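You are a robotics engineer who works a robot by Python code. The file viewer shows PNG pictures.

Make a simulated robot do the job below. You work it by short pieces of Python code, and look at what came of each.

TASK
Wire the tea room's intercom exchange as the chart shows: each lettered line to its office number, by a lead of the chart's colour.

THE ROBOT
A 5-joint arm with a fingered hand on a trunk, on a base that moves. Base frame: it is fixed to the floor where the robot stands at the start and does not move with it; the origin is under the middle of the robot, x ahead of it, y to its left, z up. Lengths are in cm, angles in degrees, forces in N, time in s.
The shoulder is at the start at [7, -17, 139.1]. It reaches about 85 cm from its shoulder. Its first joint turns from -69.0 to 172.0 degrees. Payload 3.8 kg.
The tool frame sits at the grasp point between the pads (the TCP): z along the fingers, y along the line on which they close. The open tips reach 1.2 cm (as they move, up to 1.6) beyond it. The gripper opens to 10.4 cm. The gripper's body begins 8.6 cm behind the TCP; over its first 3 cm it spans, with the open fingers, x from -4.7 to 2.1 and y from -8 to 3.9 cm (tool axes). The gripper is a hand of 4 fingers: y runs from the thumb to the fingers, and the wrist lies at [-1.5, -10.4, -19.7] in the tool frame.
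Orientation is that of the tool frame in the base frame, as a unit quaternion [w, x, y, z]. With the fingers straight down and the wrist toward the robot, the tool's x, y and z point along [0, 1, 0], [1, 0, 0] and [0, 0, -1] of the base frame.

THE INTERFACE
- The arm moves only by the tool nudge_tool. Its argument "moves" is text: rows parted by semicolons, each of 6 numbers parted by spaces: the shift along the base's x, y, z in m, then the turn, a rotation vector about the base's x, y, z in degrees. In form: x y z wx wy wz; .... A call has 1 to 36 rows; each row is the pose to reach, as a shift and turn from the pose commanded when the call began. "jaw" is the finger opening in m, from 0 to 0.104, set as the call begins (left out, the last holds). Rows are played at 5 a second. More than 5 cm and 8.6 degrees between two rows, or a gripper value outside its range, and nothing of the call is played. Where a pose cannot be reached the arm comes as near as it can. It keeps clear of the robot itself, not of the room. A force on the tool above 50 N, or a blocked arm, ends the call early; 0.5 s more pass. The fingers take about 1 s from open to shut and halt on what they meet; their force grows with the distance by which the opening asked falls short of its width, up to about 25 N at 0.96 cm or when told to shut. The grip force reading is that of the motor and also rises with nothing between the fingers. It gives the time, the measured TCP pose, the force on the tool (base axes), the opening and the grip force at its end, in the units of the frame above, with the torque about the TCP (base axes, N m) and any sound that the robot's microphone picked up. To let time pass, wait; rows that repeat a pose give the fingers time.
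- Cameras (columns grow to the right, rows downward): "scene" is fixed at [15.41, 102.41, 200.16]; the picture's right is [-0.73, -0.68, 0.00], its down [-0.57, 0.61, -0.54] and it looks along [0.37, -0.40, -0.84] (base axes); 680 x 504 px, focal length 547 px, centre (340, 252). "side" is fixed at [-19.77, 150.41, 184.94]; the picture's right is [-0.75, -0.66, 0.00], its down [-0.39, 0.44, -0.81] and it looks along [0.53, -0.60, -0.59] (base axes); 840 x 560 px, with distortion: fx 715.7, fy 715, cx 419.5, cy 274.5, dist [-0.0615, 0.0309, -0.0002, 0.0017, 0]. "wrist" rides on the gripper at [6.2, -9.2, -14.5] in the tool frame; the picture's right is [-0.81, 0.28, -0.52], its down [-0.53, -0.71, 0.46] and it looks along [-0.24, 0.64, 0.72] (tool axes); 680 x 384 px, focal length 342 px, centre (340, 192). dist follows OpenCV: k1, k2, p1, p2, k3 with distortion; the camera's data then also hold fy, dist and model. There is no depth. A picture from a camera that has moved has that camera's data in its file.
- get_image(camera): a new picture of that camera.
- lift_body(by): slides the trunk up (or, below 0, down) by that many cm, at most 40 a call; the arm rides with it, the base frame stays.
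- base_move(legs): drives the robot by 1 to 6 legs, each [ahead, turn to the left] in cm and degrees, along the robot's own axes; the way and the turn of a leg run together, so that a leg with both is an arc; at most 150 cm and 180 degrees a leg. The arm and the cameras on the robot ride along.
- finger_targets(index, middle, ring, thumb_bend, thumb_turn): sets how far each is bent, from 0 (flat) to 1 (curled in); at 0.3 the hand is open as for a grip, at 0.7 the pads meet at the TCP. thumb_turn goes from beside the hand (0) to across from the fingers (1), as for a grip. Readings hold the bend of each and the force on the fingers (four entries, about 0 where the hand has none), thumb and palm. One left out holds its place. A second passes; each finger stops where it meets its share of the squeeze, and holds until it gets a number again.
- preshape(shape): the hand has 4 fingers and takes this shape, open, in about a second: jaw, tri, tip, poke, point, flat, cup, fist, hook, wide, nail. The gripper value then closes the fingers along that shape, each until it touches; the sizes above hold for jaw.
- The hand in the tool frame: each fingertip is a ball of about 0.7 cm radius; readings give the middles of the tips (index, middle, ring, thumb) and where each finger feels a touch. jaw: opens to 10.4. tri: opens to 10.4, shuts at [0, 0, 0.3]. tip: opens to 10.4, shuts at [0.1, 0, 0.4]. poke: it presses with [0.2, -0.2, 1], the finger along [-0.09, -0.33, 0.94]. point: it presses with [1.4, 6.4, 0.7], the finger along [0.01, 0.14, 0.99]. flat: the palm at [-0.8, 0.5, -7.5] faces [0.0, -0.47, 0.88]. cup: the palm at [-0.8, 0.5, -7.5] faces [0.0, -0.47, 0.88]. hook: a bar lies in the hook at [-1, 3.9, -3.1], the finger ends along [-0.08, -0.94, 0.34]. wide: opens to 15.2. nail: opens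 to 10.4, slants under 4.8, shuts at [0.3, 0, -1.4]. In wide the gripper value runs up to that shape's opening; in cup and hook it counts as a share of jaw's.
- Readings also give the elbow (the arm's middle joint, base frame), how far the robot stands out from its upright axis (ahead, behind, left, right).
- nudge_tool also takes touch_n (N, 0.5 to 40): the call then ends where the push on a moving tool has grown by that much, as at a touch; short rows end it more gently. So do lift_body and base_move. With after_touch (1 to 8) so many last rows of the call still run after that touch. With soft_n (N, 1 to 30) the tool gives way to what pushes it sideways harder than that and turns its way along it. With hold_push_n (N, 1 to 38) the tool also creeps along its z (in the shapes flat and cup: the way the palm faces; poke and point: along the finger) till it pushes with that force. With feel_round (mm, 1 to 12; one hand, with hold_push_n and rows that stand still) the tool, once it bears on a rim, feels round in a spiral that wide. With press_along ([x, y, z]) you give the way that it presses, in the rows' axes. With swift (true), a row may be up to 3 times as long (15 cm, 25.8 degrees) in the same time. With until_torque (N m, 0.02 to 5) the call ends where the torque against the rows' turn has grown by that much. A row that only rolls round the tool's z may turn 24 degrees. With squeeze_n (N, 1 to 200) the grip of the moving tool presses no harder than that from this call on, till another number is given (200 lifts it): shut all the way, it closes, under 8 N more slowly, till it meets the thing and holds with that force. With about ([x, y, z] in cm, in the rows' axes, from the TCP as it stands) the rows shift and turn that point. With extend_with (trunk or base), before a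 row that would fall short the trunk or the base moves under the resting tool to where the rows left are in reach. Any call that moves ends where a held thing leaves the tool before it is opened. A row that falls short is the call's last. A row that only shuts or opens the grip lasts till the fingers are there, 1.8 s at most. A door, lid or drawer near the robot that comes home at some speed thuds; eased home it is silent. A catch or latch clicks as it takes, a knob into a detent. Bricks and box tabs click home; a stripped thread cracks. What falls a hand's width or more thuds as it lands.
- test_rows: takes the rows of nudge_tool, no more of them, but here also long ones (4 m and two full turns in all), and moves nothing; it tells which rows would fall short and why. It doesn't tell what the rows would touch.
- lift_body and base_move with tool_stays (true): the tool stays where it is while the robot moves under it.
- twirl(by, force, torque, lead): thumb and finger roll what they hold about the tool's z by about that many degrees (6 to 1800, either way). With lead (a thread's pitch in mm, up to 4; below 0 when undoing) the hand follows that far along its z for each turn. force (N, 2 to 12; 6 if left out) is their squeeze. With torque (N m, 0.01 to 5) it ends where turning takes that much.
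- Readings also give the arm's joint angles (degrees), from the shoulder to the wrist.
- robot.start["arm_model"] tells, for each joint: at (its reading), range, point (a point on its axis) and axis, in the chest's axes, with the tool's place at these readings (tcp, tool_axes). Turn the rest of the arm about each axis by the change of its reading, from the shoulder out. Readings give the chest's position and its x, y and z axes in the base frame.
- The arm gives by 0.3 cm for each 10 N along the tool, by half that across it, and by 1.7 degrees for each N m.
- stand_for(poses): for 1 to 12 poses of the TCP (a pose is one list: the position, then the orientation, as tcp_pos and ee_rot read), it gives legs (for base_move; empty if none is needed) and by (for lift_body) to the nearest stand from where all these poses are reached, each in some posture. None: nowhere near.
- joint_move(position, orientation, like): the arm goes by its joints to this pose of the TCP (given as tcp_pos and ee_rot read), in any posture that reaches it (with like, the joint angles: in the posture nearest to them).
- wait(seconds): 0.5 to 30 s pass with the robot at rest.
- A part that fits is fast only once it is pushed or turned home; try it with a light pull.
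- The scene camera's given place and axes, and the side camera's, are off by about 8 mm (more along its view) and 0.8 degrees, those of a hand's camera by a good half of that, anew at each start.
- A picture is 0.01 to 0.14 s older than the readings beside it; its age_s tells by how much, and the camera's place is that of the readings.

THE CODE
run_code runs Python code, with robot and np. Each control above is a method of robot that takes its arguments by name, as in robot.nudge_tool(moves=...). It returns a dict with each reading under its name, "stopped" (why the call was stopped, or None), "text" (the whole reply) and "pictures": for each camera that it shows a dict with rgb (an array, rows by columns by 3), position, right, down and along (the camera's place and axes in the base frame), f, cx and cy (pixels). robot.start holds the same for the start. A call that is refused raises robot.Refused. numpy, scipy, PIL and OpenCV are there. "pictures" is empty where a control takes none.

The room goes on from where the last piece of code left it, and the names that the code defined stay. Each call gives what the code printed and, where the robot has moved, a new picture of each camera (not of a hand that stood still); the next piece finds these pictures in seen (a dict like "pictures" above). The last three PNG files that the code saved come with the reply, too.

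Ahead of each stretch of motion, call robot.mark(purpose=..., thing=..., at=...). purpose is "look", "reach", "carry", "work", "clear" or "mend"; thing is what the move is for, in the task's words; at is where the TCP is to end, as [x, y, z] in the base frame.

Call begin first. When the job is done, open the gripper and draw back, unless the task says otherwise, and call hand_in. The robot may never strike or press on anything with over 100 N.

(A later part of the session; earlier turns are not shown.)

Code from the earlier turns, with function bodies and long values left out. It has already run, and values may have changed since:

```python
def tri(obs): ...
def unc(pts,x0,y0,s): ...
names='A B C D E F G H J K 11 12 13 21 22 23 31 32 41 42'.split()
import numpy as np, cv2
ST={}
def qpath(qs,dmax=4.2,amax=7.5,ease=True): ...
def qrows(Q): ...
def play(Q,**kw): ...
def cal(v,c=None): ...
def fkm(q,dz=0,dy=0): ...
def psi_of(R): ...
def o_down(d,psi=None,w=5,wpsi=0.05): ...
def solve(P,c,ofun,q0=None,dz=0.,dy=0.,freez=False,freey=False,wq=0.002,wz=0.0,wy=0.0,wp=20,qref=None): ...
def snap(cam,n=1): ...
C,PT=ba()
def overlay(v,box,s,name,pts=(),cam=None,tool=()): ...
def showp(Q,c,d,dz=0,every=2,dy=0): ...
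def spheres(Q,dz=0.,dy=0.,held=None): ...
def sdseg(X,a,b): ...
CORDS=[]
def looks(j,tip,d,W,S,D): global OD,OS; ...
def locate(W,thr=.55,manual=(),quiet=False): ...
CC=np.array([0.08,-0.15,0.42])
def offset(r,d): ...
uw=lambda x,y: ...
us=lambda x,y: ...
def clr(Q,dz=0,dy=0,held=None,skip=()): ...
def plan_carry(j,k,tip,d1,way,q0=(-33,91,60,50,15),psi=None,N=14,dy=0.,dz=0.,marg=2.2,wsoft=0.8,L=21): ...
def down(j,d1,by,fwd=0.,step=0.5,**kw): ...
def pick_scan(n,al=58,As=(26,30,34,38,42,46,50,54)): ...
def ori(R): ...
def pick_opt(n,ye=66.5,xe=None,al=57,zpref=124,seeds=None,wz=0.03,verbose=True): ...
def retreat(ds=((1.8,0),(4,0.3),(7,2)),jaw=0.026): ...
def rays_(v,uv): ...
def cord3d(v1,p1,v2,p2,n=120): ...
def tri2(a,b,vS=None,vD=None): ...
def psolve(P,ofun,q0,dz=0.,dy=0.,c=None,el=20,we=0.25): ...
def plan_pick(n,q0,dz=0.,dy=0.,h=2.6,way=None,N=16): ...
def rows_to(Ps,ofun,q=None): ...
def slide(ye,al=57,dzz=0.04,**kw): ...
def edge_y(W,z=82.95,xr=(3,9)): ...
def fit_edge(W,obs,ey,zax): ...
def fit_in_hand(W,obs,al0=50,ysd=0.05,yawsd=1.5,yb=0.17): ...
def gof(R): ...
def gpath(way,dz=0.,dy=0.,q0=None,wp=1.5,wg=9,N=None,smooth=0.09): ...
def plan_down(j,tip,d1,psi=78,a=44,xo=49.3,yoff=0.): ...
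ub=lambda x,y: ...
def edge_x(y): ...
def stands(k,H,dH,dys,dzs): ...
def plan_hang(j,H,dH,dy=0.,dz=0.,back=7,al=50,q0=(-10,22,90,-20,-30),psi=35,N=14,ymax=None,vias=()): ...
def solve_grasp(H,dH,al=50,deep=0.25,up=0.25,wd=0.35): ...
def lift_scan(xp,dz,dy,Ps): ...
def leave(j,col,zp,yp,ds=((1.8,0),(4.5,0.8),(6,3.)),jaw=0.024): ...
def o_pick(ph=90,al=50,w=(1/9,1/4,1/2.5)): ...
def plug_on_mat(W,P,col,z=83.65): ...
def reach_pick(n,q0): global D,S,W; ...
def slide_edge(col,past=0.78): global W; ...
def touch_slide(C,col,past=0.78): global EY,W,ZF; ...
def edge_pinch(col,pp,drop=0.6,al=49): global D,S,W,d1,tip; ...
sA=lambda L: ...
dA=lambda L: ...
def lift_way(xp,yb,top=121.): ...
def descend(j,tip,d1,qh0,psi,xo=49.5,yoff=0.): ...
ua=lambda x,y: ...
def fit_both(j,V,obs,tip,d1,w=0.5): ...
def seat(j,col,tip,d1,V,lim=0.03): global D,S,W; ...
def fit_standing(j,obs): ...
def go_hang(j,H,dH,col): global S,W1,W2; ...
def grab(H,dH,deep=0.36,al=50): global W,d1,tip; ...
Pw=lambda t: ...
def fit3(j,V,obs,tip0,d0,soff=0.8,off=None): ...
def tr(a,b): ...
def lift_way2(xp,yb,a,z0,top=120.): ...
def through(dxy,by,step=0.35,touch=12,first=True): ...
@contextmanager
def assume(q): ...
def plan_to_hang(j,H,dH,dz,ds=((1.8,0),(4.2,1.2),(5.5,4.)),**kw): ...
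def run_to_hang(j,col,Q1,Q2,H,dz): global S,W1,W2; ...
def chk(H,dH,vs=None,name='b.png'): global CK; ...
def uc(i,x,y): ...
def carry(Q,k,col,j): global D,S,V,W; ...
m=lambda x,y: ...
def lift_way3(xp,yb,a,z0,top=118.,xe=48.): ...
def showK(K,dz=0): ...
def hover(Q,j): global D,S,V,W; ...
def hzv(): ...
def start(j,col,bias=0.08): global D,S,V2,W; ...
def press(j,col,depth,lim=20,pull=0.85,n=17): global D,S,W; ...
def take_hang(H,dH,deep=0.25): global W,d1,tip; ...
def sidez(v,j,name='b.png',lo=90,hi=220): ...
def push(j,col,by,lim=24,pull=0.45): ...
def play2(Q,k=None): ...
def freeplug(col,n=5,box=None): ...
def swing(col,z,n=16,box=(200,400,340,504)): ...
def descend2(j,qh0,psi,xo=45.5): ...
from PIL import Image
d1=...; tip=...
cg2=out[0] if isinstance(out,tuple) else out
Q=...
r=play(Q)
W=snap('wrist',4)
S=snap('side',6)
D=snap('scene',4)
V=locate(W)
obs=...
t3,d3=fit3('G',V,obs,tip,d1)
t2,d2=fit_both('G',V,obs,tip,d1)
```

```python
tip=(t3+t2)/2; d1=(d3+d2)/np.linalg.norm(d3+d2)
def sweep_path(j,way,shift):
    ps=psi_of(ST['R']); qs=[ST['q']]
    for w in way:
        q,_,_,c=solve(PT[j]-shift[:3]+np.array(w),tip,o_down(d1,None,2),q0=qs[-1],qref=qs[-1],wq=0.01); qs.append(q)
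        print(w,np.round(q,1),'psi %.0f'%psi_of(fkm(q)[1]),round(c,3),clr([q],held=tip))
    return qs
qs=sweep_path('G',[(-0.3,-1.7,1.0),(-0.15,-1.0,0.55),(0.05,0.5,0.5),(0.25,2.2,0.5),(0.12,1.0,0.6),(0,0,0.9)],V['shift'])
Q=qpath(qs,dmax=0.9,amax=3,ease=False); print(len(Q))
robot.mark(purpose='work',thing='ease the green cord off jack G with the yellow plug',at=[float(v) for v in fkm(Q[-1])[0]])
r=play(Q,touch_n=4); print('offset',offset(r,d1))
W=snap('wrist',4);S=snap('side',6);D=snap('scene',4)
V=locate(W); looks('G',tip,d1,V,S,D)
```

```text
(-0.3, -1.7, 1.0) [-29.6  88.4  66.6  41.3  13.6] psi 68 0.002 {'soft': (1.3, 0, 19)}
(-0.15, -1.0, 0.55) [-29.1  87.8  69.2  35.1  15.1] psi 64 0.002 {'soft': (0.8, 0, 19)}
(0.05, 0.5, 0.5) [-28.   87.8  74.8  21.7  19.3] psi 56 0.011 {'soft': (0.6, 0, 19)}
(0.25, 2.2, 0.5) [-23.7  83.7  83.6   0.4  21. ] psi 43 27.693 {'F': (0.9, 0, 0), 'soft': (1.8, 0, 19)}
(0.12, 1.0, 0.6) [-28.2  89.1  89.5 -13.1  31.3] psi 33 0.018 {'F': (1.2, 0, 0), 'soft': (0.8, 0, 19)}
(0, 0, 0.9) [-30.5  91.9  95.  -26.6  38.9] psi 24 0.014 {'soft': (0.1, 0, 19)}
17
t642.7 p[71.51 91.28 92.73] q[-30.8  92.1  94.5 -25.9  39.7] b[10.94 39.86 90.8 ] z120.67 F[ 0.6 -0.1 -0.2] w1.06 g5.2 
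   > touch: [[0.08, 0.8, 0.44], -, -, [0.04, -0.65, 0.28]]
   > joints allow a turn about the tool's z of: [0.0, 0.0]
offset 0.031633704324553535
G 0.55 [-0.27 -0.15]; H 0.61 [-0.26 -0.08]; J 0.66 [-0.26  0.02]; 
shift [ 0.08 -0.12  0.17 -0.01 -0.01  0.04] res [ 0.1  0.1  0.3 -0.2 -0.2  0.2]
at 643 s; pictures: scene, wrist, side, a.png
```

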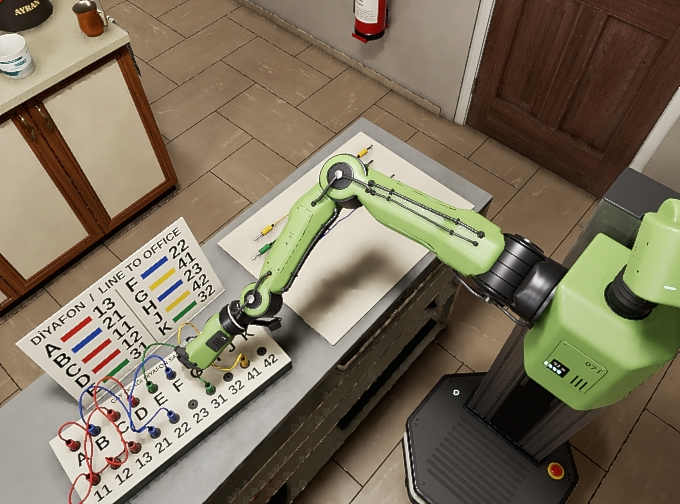

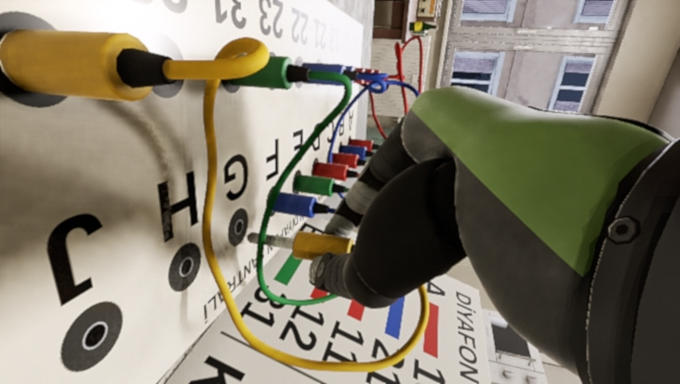

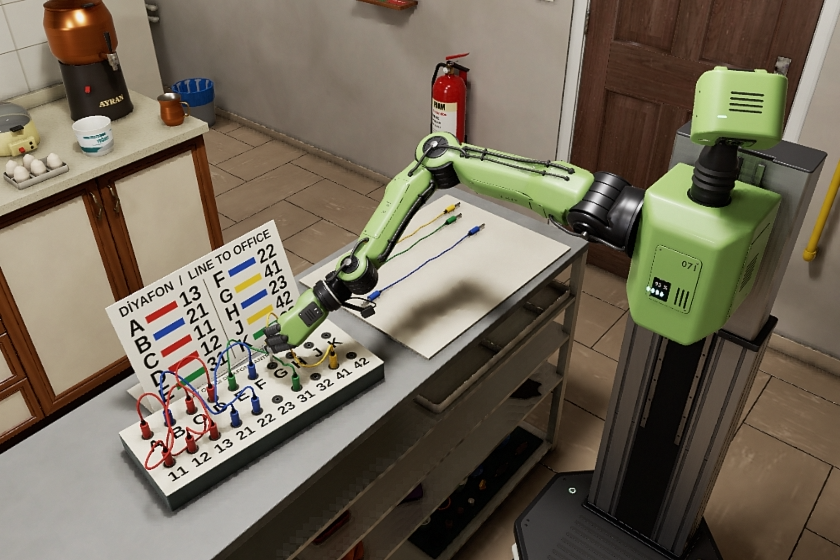

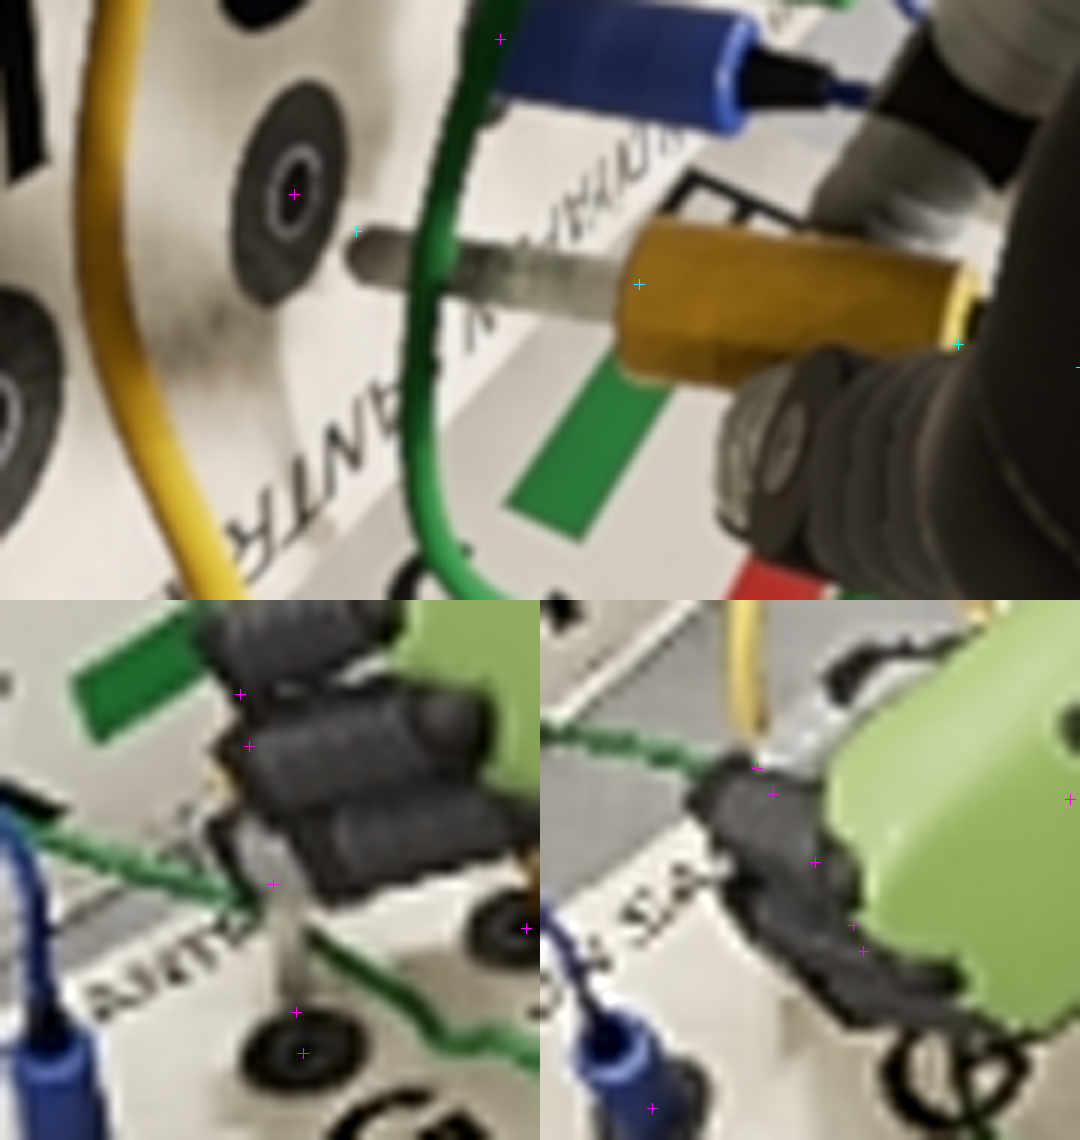

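```python
print('cam',np.round(V['position'],1),'41',PT['41'],'31',PT['31'],'psi',psi_of(ST['R']))
X,rr,p,R=spheres(np.array([ST['q']]),0,0,tip)
for i,(x,r_) in enumerate(zip(X[0],rr)): print(i,np.round(x,1),r_, [round(float(np.ravel(sdseg(x[None,None],PT[n]+[0,0,.5],PT[n]+[0,0,3.6]))[0]-.72-r_),1) for n in ('41','31','F')])
for q in Q: 
    p,R=fkm(q); print(np.round(p+R@tip-PT['G'],2),np.round(R@d1,2),round(psi_of(R)))
a=overlay(S,(215,300,365,405),6,None); b=overlay(D,(125,300,275,405),6,None)
Image.fromarray(np.hstack([a,b])).save('a.png')
Image.fromarray(overlay(V,(130,20,450,384),4,None,pts=[PT[n] for n in names])).save('b.png')
```

```text
cam [61.1 76.7 96.4] 41 [62.12 83.36 87.14] 31 [63.02 92.3  87.14] psi 23.842350207635363
0 [71.  93.3 92.5] 0.95 [11.8, 6.6, 1.7]
1 [72.5 89.5 92.5] 0.95 [10.5, 8.4, 5.0]
2 [68.8 93.4 93.8] 0.95 [10.7, 5.0, 3.4]
3 [66.3 92.5 95.4] 1.1 [9.3, 3.9, 6.2]
4 [71.3 87.7 93.9] 1.1 [8.8, 8.1, 7.0]
5 [69.4 86.  95.6] 1.6 [6.8, 7.9, 9.0]
6 [67.  85.5 97.5] 1.8 [6.1, 7.9, 10.8]
7 [69.4 92.  95.5] 0.85 [10.7, 6.4, 5.1]
8 [69.9 91.8 97.2] 0.85 [11.6, 7.9, 6.4]
9 [69.6 93.2 97.4] 0.9 [12.3, 7.7, 5.9]
10 [69.2 89.4 98. ] 0.8 [10.3, 8.4, 8.6]
11 [ 66.6  91.2 100. ] 1.7 [10.5, 7.6, 9.3]
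12 [64.5 90.4 97. ] 1.7 [7.3, 4.3, 8.8]
13 [ 66.1  87.1 101.4] 1.8 [9.5, 9.7, 12.5]
14 [64.1 86.4 98.5] 1.8 [6.1, 7.3, 12.1]
15 [ 64.6  82.2 101.9] 3.8 [7.0, 10.6, 14.6]
16 [ 63.6  79.5 103.4] 4.0 [8.6, 13.2, 17.6]
17 [ 62.   75.7 105.5] 4.8 [11.1, 16.8, 21.5]
18 [60.3 75.4 96.6] 2.3 [7.0, 15.0, 21.2]
19 [71.5 91.4 87.7] 0.3 [11.3, 7.5, 3.5]
20 [ 61.7  51.1 120.1] 5.5 [37.4, 44.4, 48.3]
21 [ 61.8  57.2 116.5] 5.0 [31.0, 37.8, 41.8]
22 [ 61.8  63.3 112.8] 5.0 [24.1, 30.7, 34.9]
23 [ 61.9  69.5 109.2] 5.0 [17.4, 23.6, 28.0]
24 [ 41.4  48.8 120.4] 6.0 [43.3, 50.2, 56.7]
25 [ 51.5  50.  120.2] 6.0 [39.1, 46.1, 51.6]
[-0.33 -1.9   1.13] [-0.01 -0.   -1.  ] 70
[-0.3  -1.53  0.45] [ 0.  0. -1.] 67
[-0.17 -0.99  0.28] [ 0.  0. -1.] 64
[-0.11 -0.48  0.2 ] [ 0. -0. -1.] 61
[-0.07 -0.01  0.16] [-0. -0. -1.] 58
[0.04 0.53 0.27] [ 0.  0. -1.] 55
[0.15 1.03 0.37] [ 0.01  0.01 -1.  ] 52
[0.19 1.43 0.4 ] [ 0.01  0.03 -1.  ] 50
[0.18 1.75 0.38] [ 0.01  0.05 -1.  ] 48
[0.16 1.96 0.33] [ 0.01  0.06 -1.  ] 45
[0.2  1.93 0.3 ] [ 0.01  0.05 -1.  ] 42
[0.22 1.61 0.3 ] [ 0.01  0.03 -1.  ] 39
[0.16 1.23 0.32] [ 0.01  0.01 -1.  ] 36
[0.08 0.9  0.34] [ 0.  0. -1.] 33
[0.02 0.59 0.4 ] [-0. -0. -1.] 30
[-0.01  0.27  0.5 ] [ 0. -0. -1.] 27
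[-0.03 -0.07  0.64] [ 0.  0. -1.] 24
at 643 s; pictures: a.png, b.png
```

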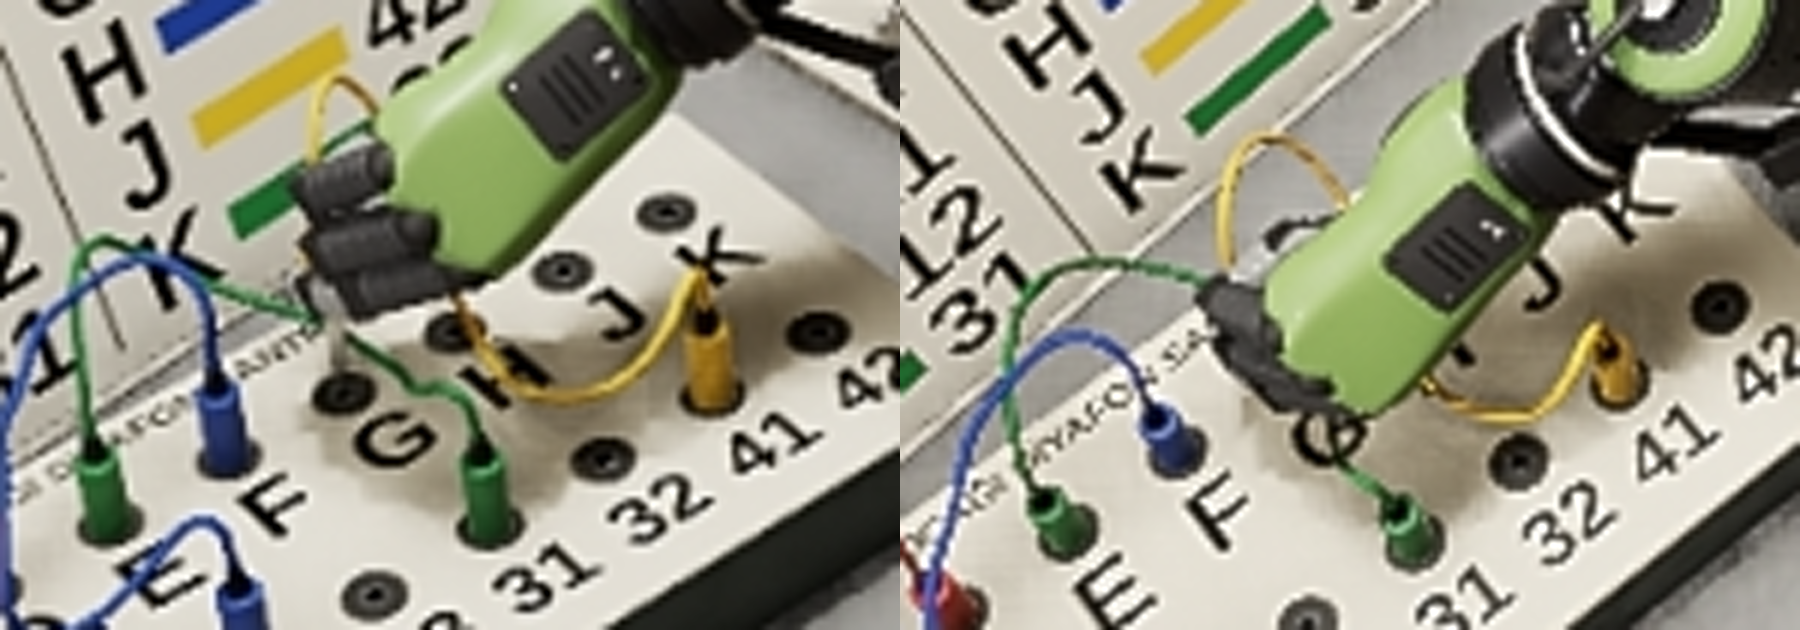

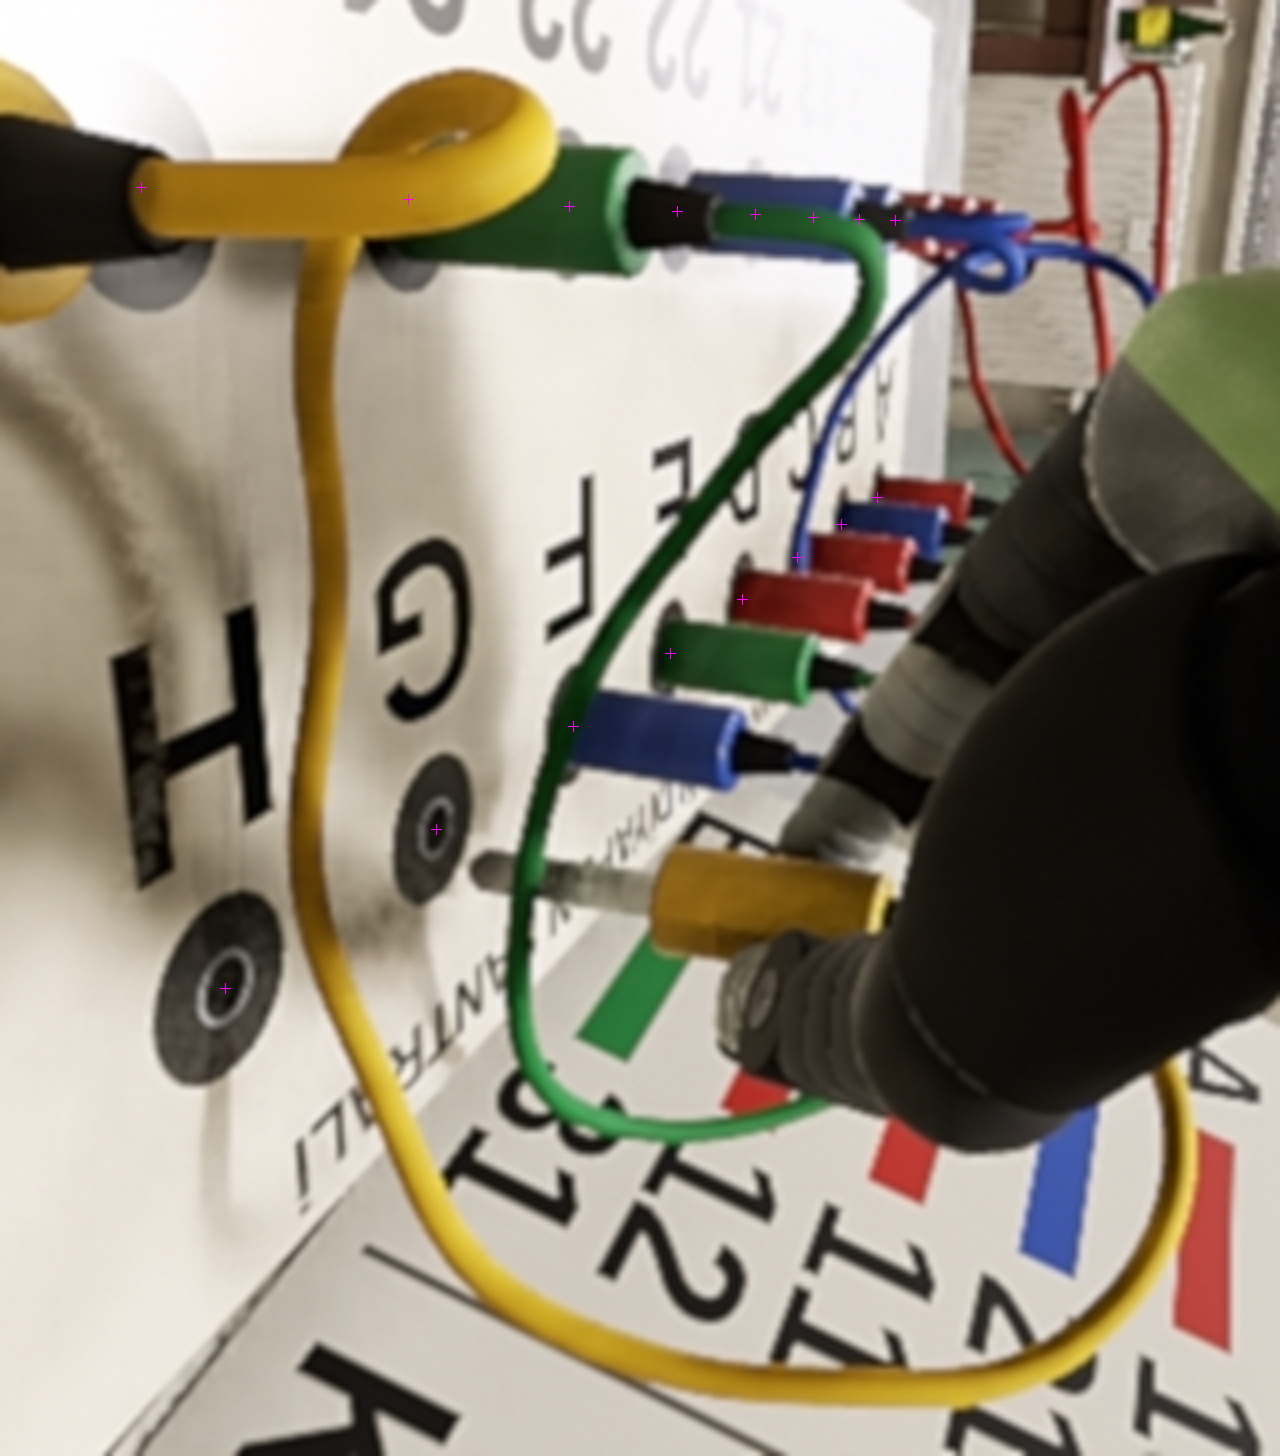

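```python
gv=unc([(715,217),(800,222),(860,240),(875,290),(850,345),(780,420),(700,510),(630,600),(580,680),(550,770),(530,870),(518,960),(522,1040),(560,1105),(650,1130),(740,1125),(820,1105)],130,20,4)
gs=unc([(478,440),(468,410),(445,388),(420,385),(400,372),(370,350),(340,330),(300,315),(260,303),(215,288),(170,272),(130,252),(100,240),(82,265)],215,300,6)
def match(v1,p1,v2,p2,n=400):
    # for each point of view 1: nearest crossing of its ray with the rays of the curve in view 2
    s=np.r_[0,np.cumsum(np.linalg.norm(np.diff(p2,axis=0),axis=1))]; t=np.linspace(0,s[-1],n)
    c2=np.array([np.interp(t,s,p2[:,i]) for i in range(2)]).T
    out=[]
    for u in p1:
        best=[]
        for k in range(0,n,2):
            X,e=tri([(v1,u),(v2,c2[k])]); best.append((e[1],k,X))
        best.sort(key=lambda b:b[0]); out.append(np.r_[best[0][2],best[0][0],best[0][1]])
    return np.array(out)
print(np.round(match(V,gv[3:15],S,gs,200),2))
yv=unc([(315,350),(325,500),(328,620),(312,760),(305,860),(320,950)],130,20,4)
ys=unc([(680,300),(650,350),(610,385),(560,397),(520,385),(485,350),(460,300)],215,300,6)
print(np.round(match(V,yv,S,ys,200),2))
obs=[(V,0.3,uw(380,255),0.5),(V,None,uw(590,286),0.4),(V,2.85,uw(640,294),0.8),(V,5.85,uw(962,342),1.5),(S,0.3,us(295,985),0.8),(S,None,us(283,925),0.5)]
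t3,d3=fit3('G',V,obs,tip,d1)
t2,d2=fit_both('G',V,obs,tip,d1)
```

```text
[[ 63.67  93.89  92.25   0.11  32.  ]
 [ 64.38  93.91  91.94   0.14  38.  ]
 [ 65.37  93.49  91.17   0.15  42.  ]
 [ 66.47  92.91  90.24   0.11  44.  ]
 [ 67.71  92.45  89.44   0.16  50.  ]
 [ 68.75  92.04  88.81   0.12  54.  ]
 [ 70.08  91.81  88.41   0.03  64.  ]
 [ 71.63  91.62  88.07   0.15  76.  ]
 [ 73.37  91.75  87.7    0.03  92.  ]
 [ 75.17  92.1   87.45   0.09 110.  ]
 [ 77.09  92.87  87.61   0.07 134.  ]
 [ 78.4   94.09  88.67   0.13 160.  ]]
[[ 63.81  88.44  87.96   0.02  96.  ]
 [ 65.53  88.93  87.5    0.05 126.  ]
 [ 66.88  88.82  87.41   0.04 146.  ]
 [ 68.44  88.43  87.23   0.08 166.  ]
 [ 69.5   88.    87.28   0.05 182.  ]
 [ 70.43  87.68  87.53   0.18 198.  ]]
alpha 53.6 yaw -3.6 pinch s=4.78 perp 0.12 side off [-0.17 -0.16] res [ 0.1 -0.1  0.2 -0.1 -0.   0.1  0.1  0.2  0.2  0.   0.4  0.6  0.1 -0.2 -0.2]
world d [ 0.01 -0.04 -1.  ] tip rel jack [ 0.29 -0.32  0.75]
tip [ 3.94 -0.26  3.08] d [ 0.8  -0.07  0.59] alpha 53.6 yaw -3.9 len 4.33 off [-0.03 -0.    0.04] res [ 0.1  0.   0.1 -0.1 -0.1  0.1 -0.1  0.2  0.5  0.  -0.1  0.2  0.2  0.  -0.2]
alpha 53.3 yaw -3.2 along 0.54 offset 0.08 y -0.02 ct [0.04 0.18 0.33] res [ 0.8 -0.4  0.1 -0.7 -0.1 -0.8  0.1 -0.5 -2.1]
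[ 0.01 -0.04 -1.  ] [ 0.31 -0.3   0.74]
[ 0.01 -0.03 -1.  ] [ 0.44 -0.09  0.63]
at 643 s; pictures: none, as the robot has not moved
```

```python
print(np.round(match(cal(V),gv[2:15],cal(S),gs,200),2))
print(np.round(match(cal(V),yv,cal(S),ys,200),2))
```

```text
[[ 63.19  92.63  92.77   0.07  18.  ]
 [ 63.76  92.66  92.98   0.05  26.  ]
 [ 64.43  92.7   92.7    0.08  32.  ]
 [ 65.3   92.29  91.93   0.08  34.  ]
 [ 66.41  91.88  91.04   0.1   38.  ]
 [ 67.52  91.4   90.26   0.16  42.  ]
 [ 68.59  91.08  89.7    0.04  48.  ]
 [ 69.87  90.85  89.34   0.18  58.  ]
 [ 71.26  90.62  89.02   0.17  68.  ]
 [ 72.8   90.6   88.77   0.05  82.  ]
 [ 74.43  90.85  88.58   0.03  98.  ]
 [ 76.19  91.56  88.72   0.1  120.  ]
 [ 77.54  92.81  89.67   0.09 146.  ]]
[[ 63.83  87.38  89.09   0.04  90.  ]
 [ 65.46  87.97  88.57   0.06 120.  ]
 [ 66.78  87.98  88.41   0.1  140.  ]
 [ 68.25  87.64  88.21   0.11 158.  ]
 [ 69.31  87.28  88.23   0.04 174.  ]
 [ 70.2   86.97  88.49   0.03 190.  ]]
at 643 s; pictures: none, as the robot has not moved
```

```python
tip=(t3+t2)/2; d1=(d3+d2)/np.linalg.norm(d3+d2)
print(fkm(ST['q'])[0],ST['p'],V['shift'])
qs=sweep_path('G',[(0.1,-0.9,0.5),(-0.1,-2.0,0.45),(0,-1.0,0.6),(0,0,0.85)],V['shift'])
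Q=qpath(qs,dmax=0.8,amax=3,ease=False); print(len(Q))
for q in Q: 
    p,R=fkm(q); print(np.round(p+R@tip+V['shift'][:3]-PT['G'],2),np.round(R@d1,2),round(psi_of(R)))
print(clr(Q),clr([qs[-1]],-3.7))
print(robot.test_rows(moves=qrows(Q))['text'][:100])
```

```text
[71.51 91.28 92.73] [71.51 91.28 92.73] [ 0.08 -0.12  0.17]
(0.1, -0.9, 0.5) [-27.8  87.8  97.1 -32.3  37.6] psi 21 0.004 {'soft': (0.6, 0, 19)}
(-0.1, -2.0, 0.45) [-29.6  89.3 100.1 -39.3  41.9] psi 16 0.004 {'soft': (1.4, 0, 19)}
(0, -1.0, 0.6) [-28.2  88.4  97.7 -33.5  38.6] psi 20 0.003 {'soft': (0.6, 0, 19)}
(0, 0, 0.85) [-27.3  88.1  95.2 -27.   36. ] psi 25 0.003 {'soft': (0.2, 0, 19)}
7
[ 0.2  -0.55  0.56] [-0.   -0.01 -1.  ] 23
[ 0.1  -0.93  0.51] [ 0. -0. -1.] 21
[ 0.02 -1.53  0.51] [ 0. -0. -1.] 18
[-0.08 -1.84  0.46] [-0. -0. -1.] 17
[-0.01 -1.18  0.56] [-0. -0. -1.] 20
[ 0.02 -0.56  0.72] [ 0.  0. -1.] 22
[-0.   -0.    0.85] [-0.  0. -1.] 25
{'soft': (2.2, 1, 3)} {'panel': (1.9, 0, 4), '31': (1.1, 0, 12), 'F': (1.1, 0, 0), 'soft': (-0.7, 0, 3)}
every row is in reach
fingertips at the last pose, as now bent (base frame): [[70.9, 92.6, 92.8], [6
at 643 s; pictures: scene, wrist, side
```

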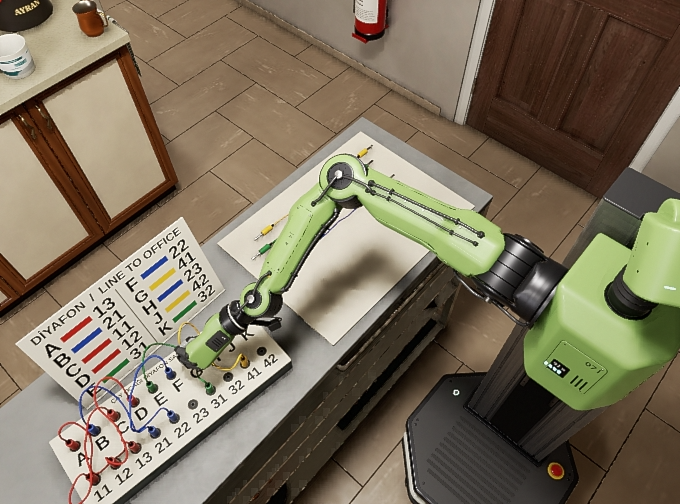

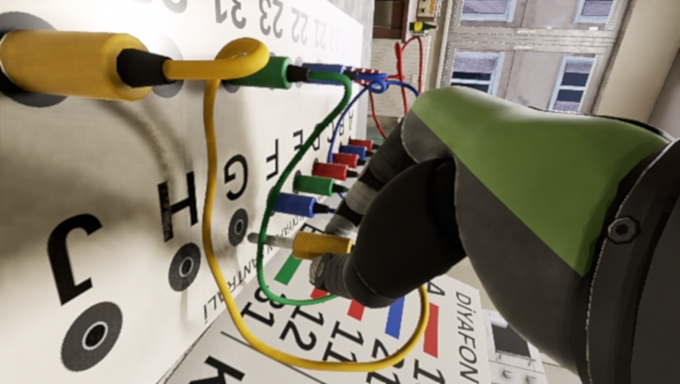

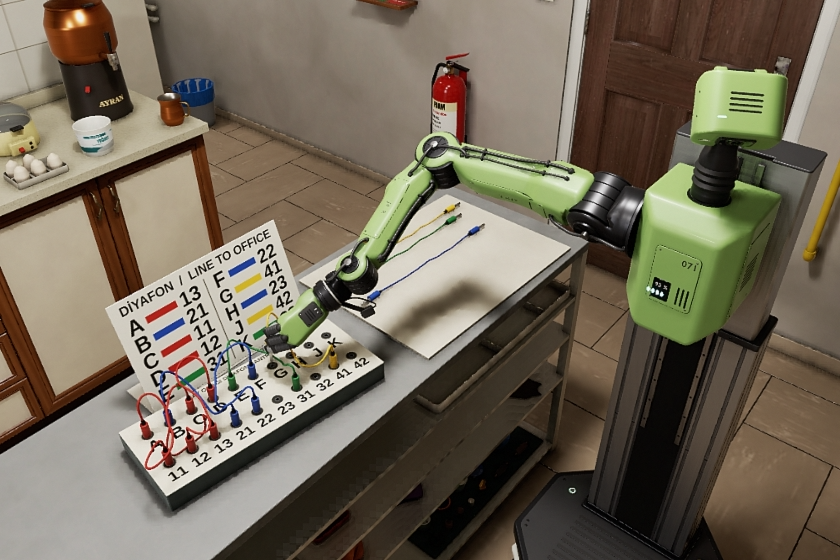

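```python
Qa=qpath(qs[:3],dmax=0.7,amax=3,ease=False)
robot.mark(purpose='mend',thing='ease the green cord off jack G with the yellow plug',at=[float(v) for v in fkm(Qa[-1])[0]])
r=play(Qa,touch_n=4); print('offset',offset(r,d1))
W=snap('wrist',4);S=snap('side',6);D=snap('scene',4)
V1=locate(W); looks('G',tip,d1,V1,S,D)
```

```text
t644.0 p[70.98 89.49 92.67] q[-28.9  88.5 100.2 -39.7  40.8] b[10.94 39.86 90.8 ] z120.67 F[0.5 0.4 0.1] w1.06 g5.5 
   > touch: [[0.13, 0.79, 0.38], -, -, [0.03, -0.62, 0.31]]
   > joints allow a turn about the tool's z of: [0.0, 0.0]
offset -0.025638675312248418
J 0.70 [-0.29  0.06]; 
shift [ 0.2  -0.1   0.06 -0.04 -0.02  0.03] res [0.1 0.1]
at 644 s; pictures: scene, wrist, side, a.png
```

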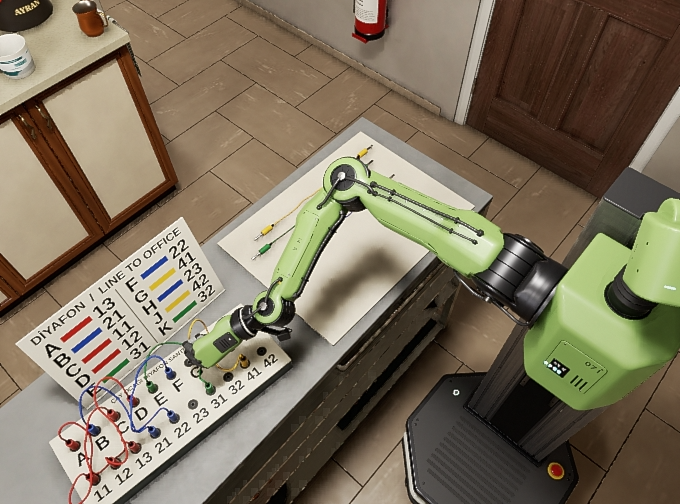

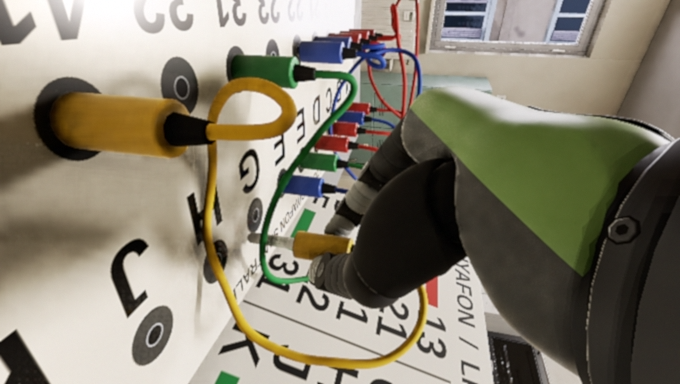

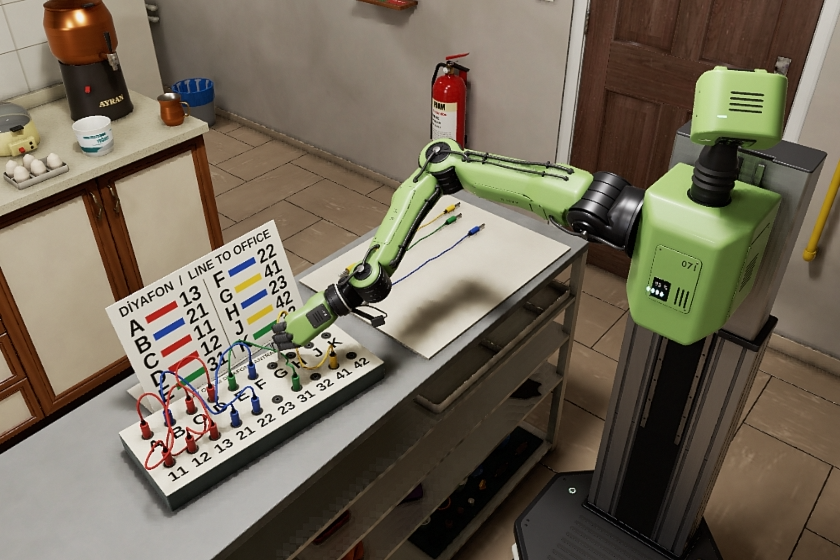

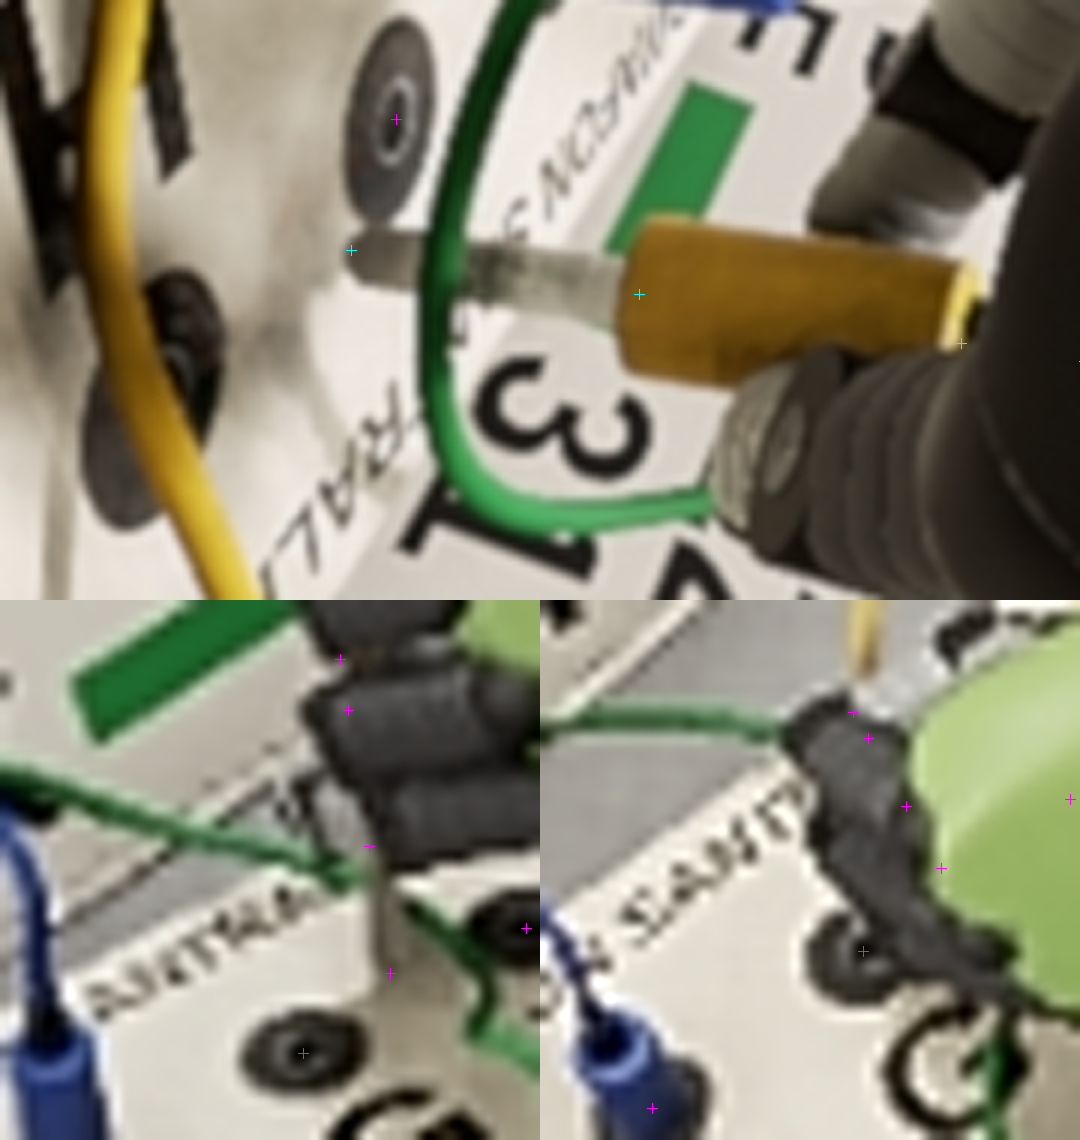

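```python
sh=np.array([0.14,-0.11,0.12])
qs=sweep_path('G',[(0,-1.0,0.6),(0,0,0.85)],sh)
Qb=qpath(qs,dmax=0.8,amax=3,ease=False)
robot.mark(purpose='carry',thing='free plug of the yellow lead from 41, to line G',at=[float(v) for v in fkm(Qb[-1])[0]])
r=play(Qb); print('offset',offset(r,d1))
W=snap('wrist',4);S=snap('side',6);D=snap('scene',4)
V=locate(W); looks('G',tip,d1,V,S,D)
```

```text
(0, -1.0, 0.6) [-27.8  87.7  97.6 -33.5  37.9] psi 20 0.003 {'soft': (0.5, 0, 19)}
(0, 0, 0.85) [-26.9  87.5  95.1 -27.   35.4] psi 25 0.003 {'soft': (0.2, 0, 19)}
t645.1 p[71.23 91.34 92.88] q[-27.4  87.9  95.  -26.7  35.8] b[10.94 39.86 90.8 ] z120.67 F[-0.4  0.5  0.3] w1.20 g5.9 
   > touch: [[0.04, 0.7, 0.34], -, -, [0.13, -0.71, 0.31]]
   > joints allow a turn about the tool's z of: [0.0, 0.0]
offset -0.1321556111464972
G 0.62 [-0.19  0.04]; J 0.67 [-0.19  0.08]; 
shift [ 0.14 -0.1   0.04 -0.01 -0.02  0.02] res [ 0.1  0.  -0.   0. ]
at 645 s; pictures: scene, wrist, side, a.png
```

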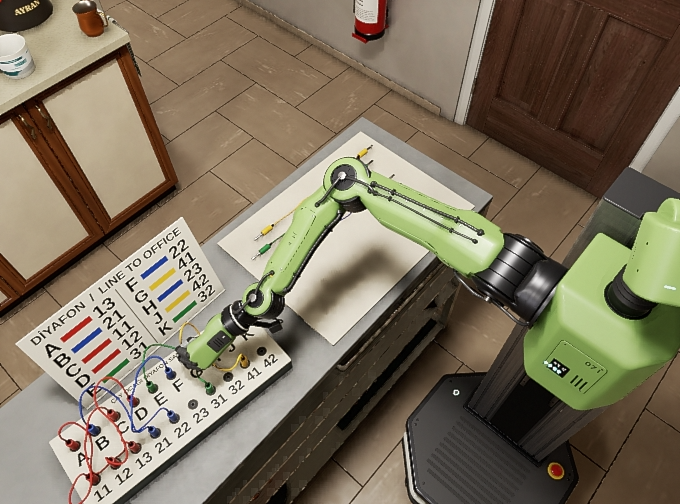

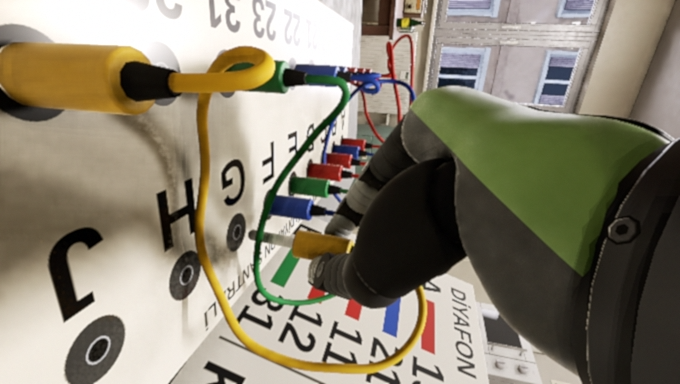

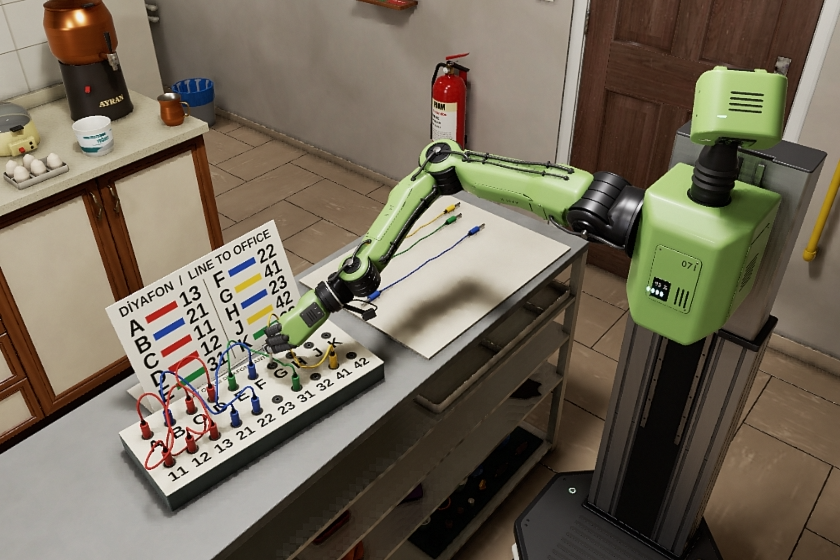

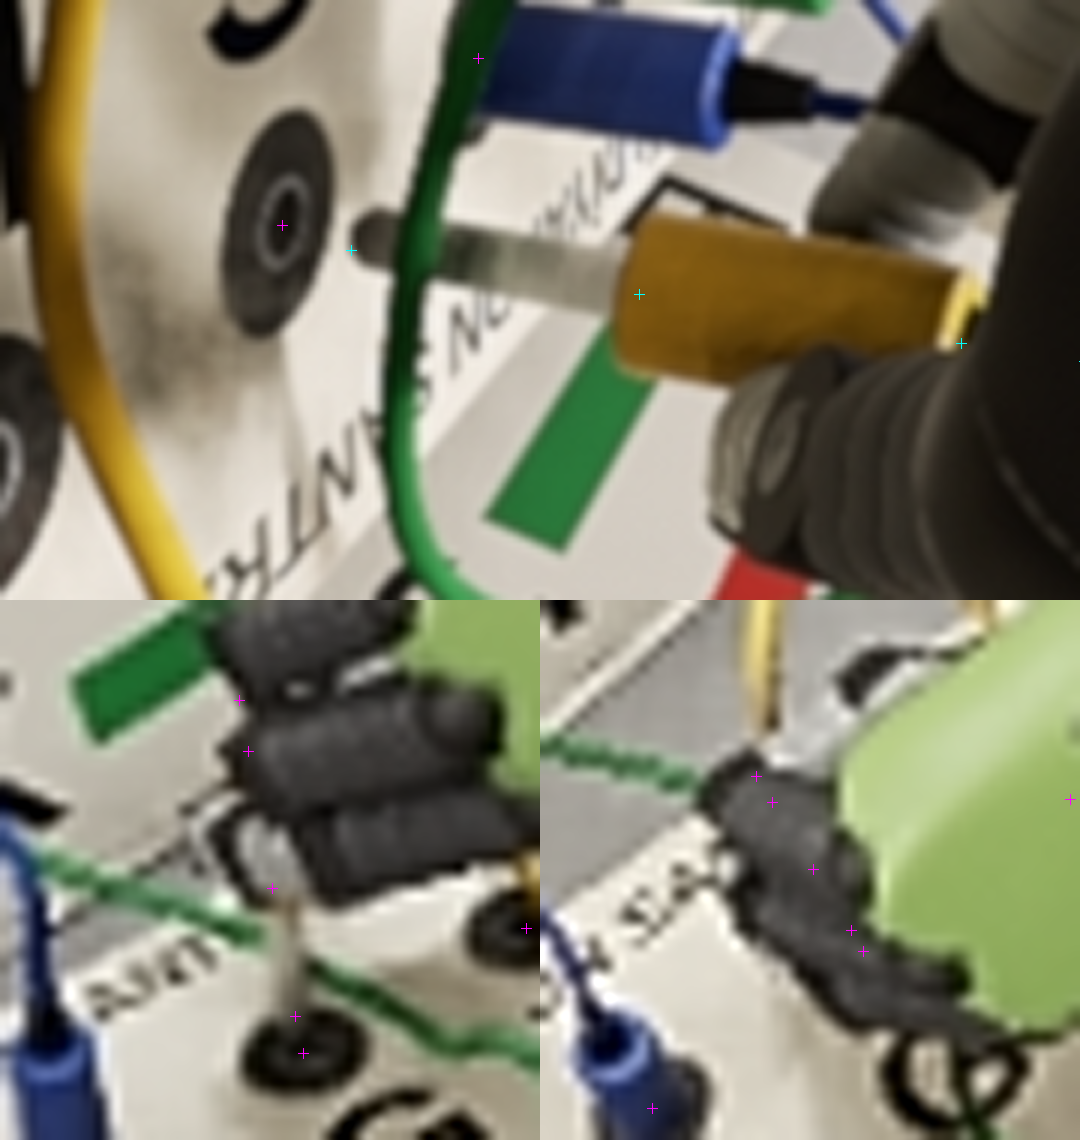

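```python
P=np.vstack([c[::max(1,len(c)//25)] for c in CORDS[:4]])
a=overlay(S,(130,330,280,485),6,None,pts=P); b=overlay(D,(55,349,205,504),6,None,pts=P)
Image.fromarray(np.hstack([a,b])).save('b.png')
gv=[uw(*p) for p in [(485,10),(450,110),(425,210),(408,320),(400,420),(410,520),(450,590)]]
gs=np.array([us(*p) for p in [(535,1050),(500,1040),(455,1040),(400,1005),(340,978),(290,955),(240,930),(160,902),(60,868),(10,845)]])
print(np.round(match(cal(V),gv,cal(S),gs,300),2))
obs=[(V,0.3,uw(383,240),0.5),(V,None,uw(590,280),0.4),(V,2.85,uw(638,290),0.8),(V,5.85,uw(962,345),1.5),(S,0.3,us(292,992),0.8),(S,None,us(283,925),0.5)]
t3,d3=fit3('G',V,obs,tip,d1)
t2,d2=fit_both('G',V,obs,tip,d1)
```

```text
[[ 68.73  91.1   89.54   0.03  72.  ]
 [ 69.69  90.99  89.2    0.04  90.  ]
 [ 70.72  90.94  88.9    0.03 110.  ]
 [ 71.94  90.94  88.63   0.05 136.  ]
 [ 73.16  90.98  88.43   0.05 164.  ]
 [ 74.59  91.23  88.29   0.04 200.  ]
 [ 75.83  91.68  88.4    0.06 238.  ]]
alpha 54.3 yaw -1.7 pinch s=4.74 perp 0.14 side off [-0.1 -0.6] res [-0.   0.2 -0.1  0.3 -0.2 -0.2  0.5  0.3  0.7 -0.1  0.2  0.7 -0.1 -0.1 -0.8]
world d [-0.02  0.02 -1.  ] tip rel jack [-0.01 -0.01  0.75]
tip [ 3.99 -0.14  3.02] d [ 0.82 -0.04  0.58] alpha 54.8 yaw -2.3 len 4.33 off [ 0.02 -0.02 -0.02] res [-0.1  0.4 -0.2  0.5 -0.3 -0.1  0.3  0.5  1.4 -0.2 -0.3  0.1 -0.1  0.1  0.1]
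alpha 54.8 yaw -1.9 along 0.49 offset 0.09 y -0.02 ct [0.06 0.17 0.38] res [ 0.4  0.1 -0.2 -0.1 -0.3 -0.9  0.5 -0.3 -1.2]
[-0.03  0.01 -1.  ] [-0.01 -0.02  0.75]
[-0.03  0.01 -1.  ] [0.12 0.19 0.65]
at 645 s; pictures: b.png
```

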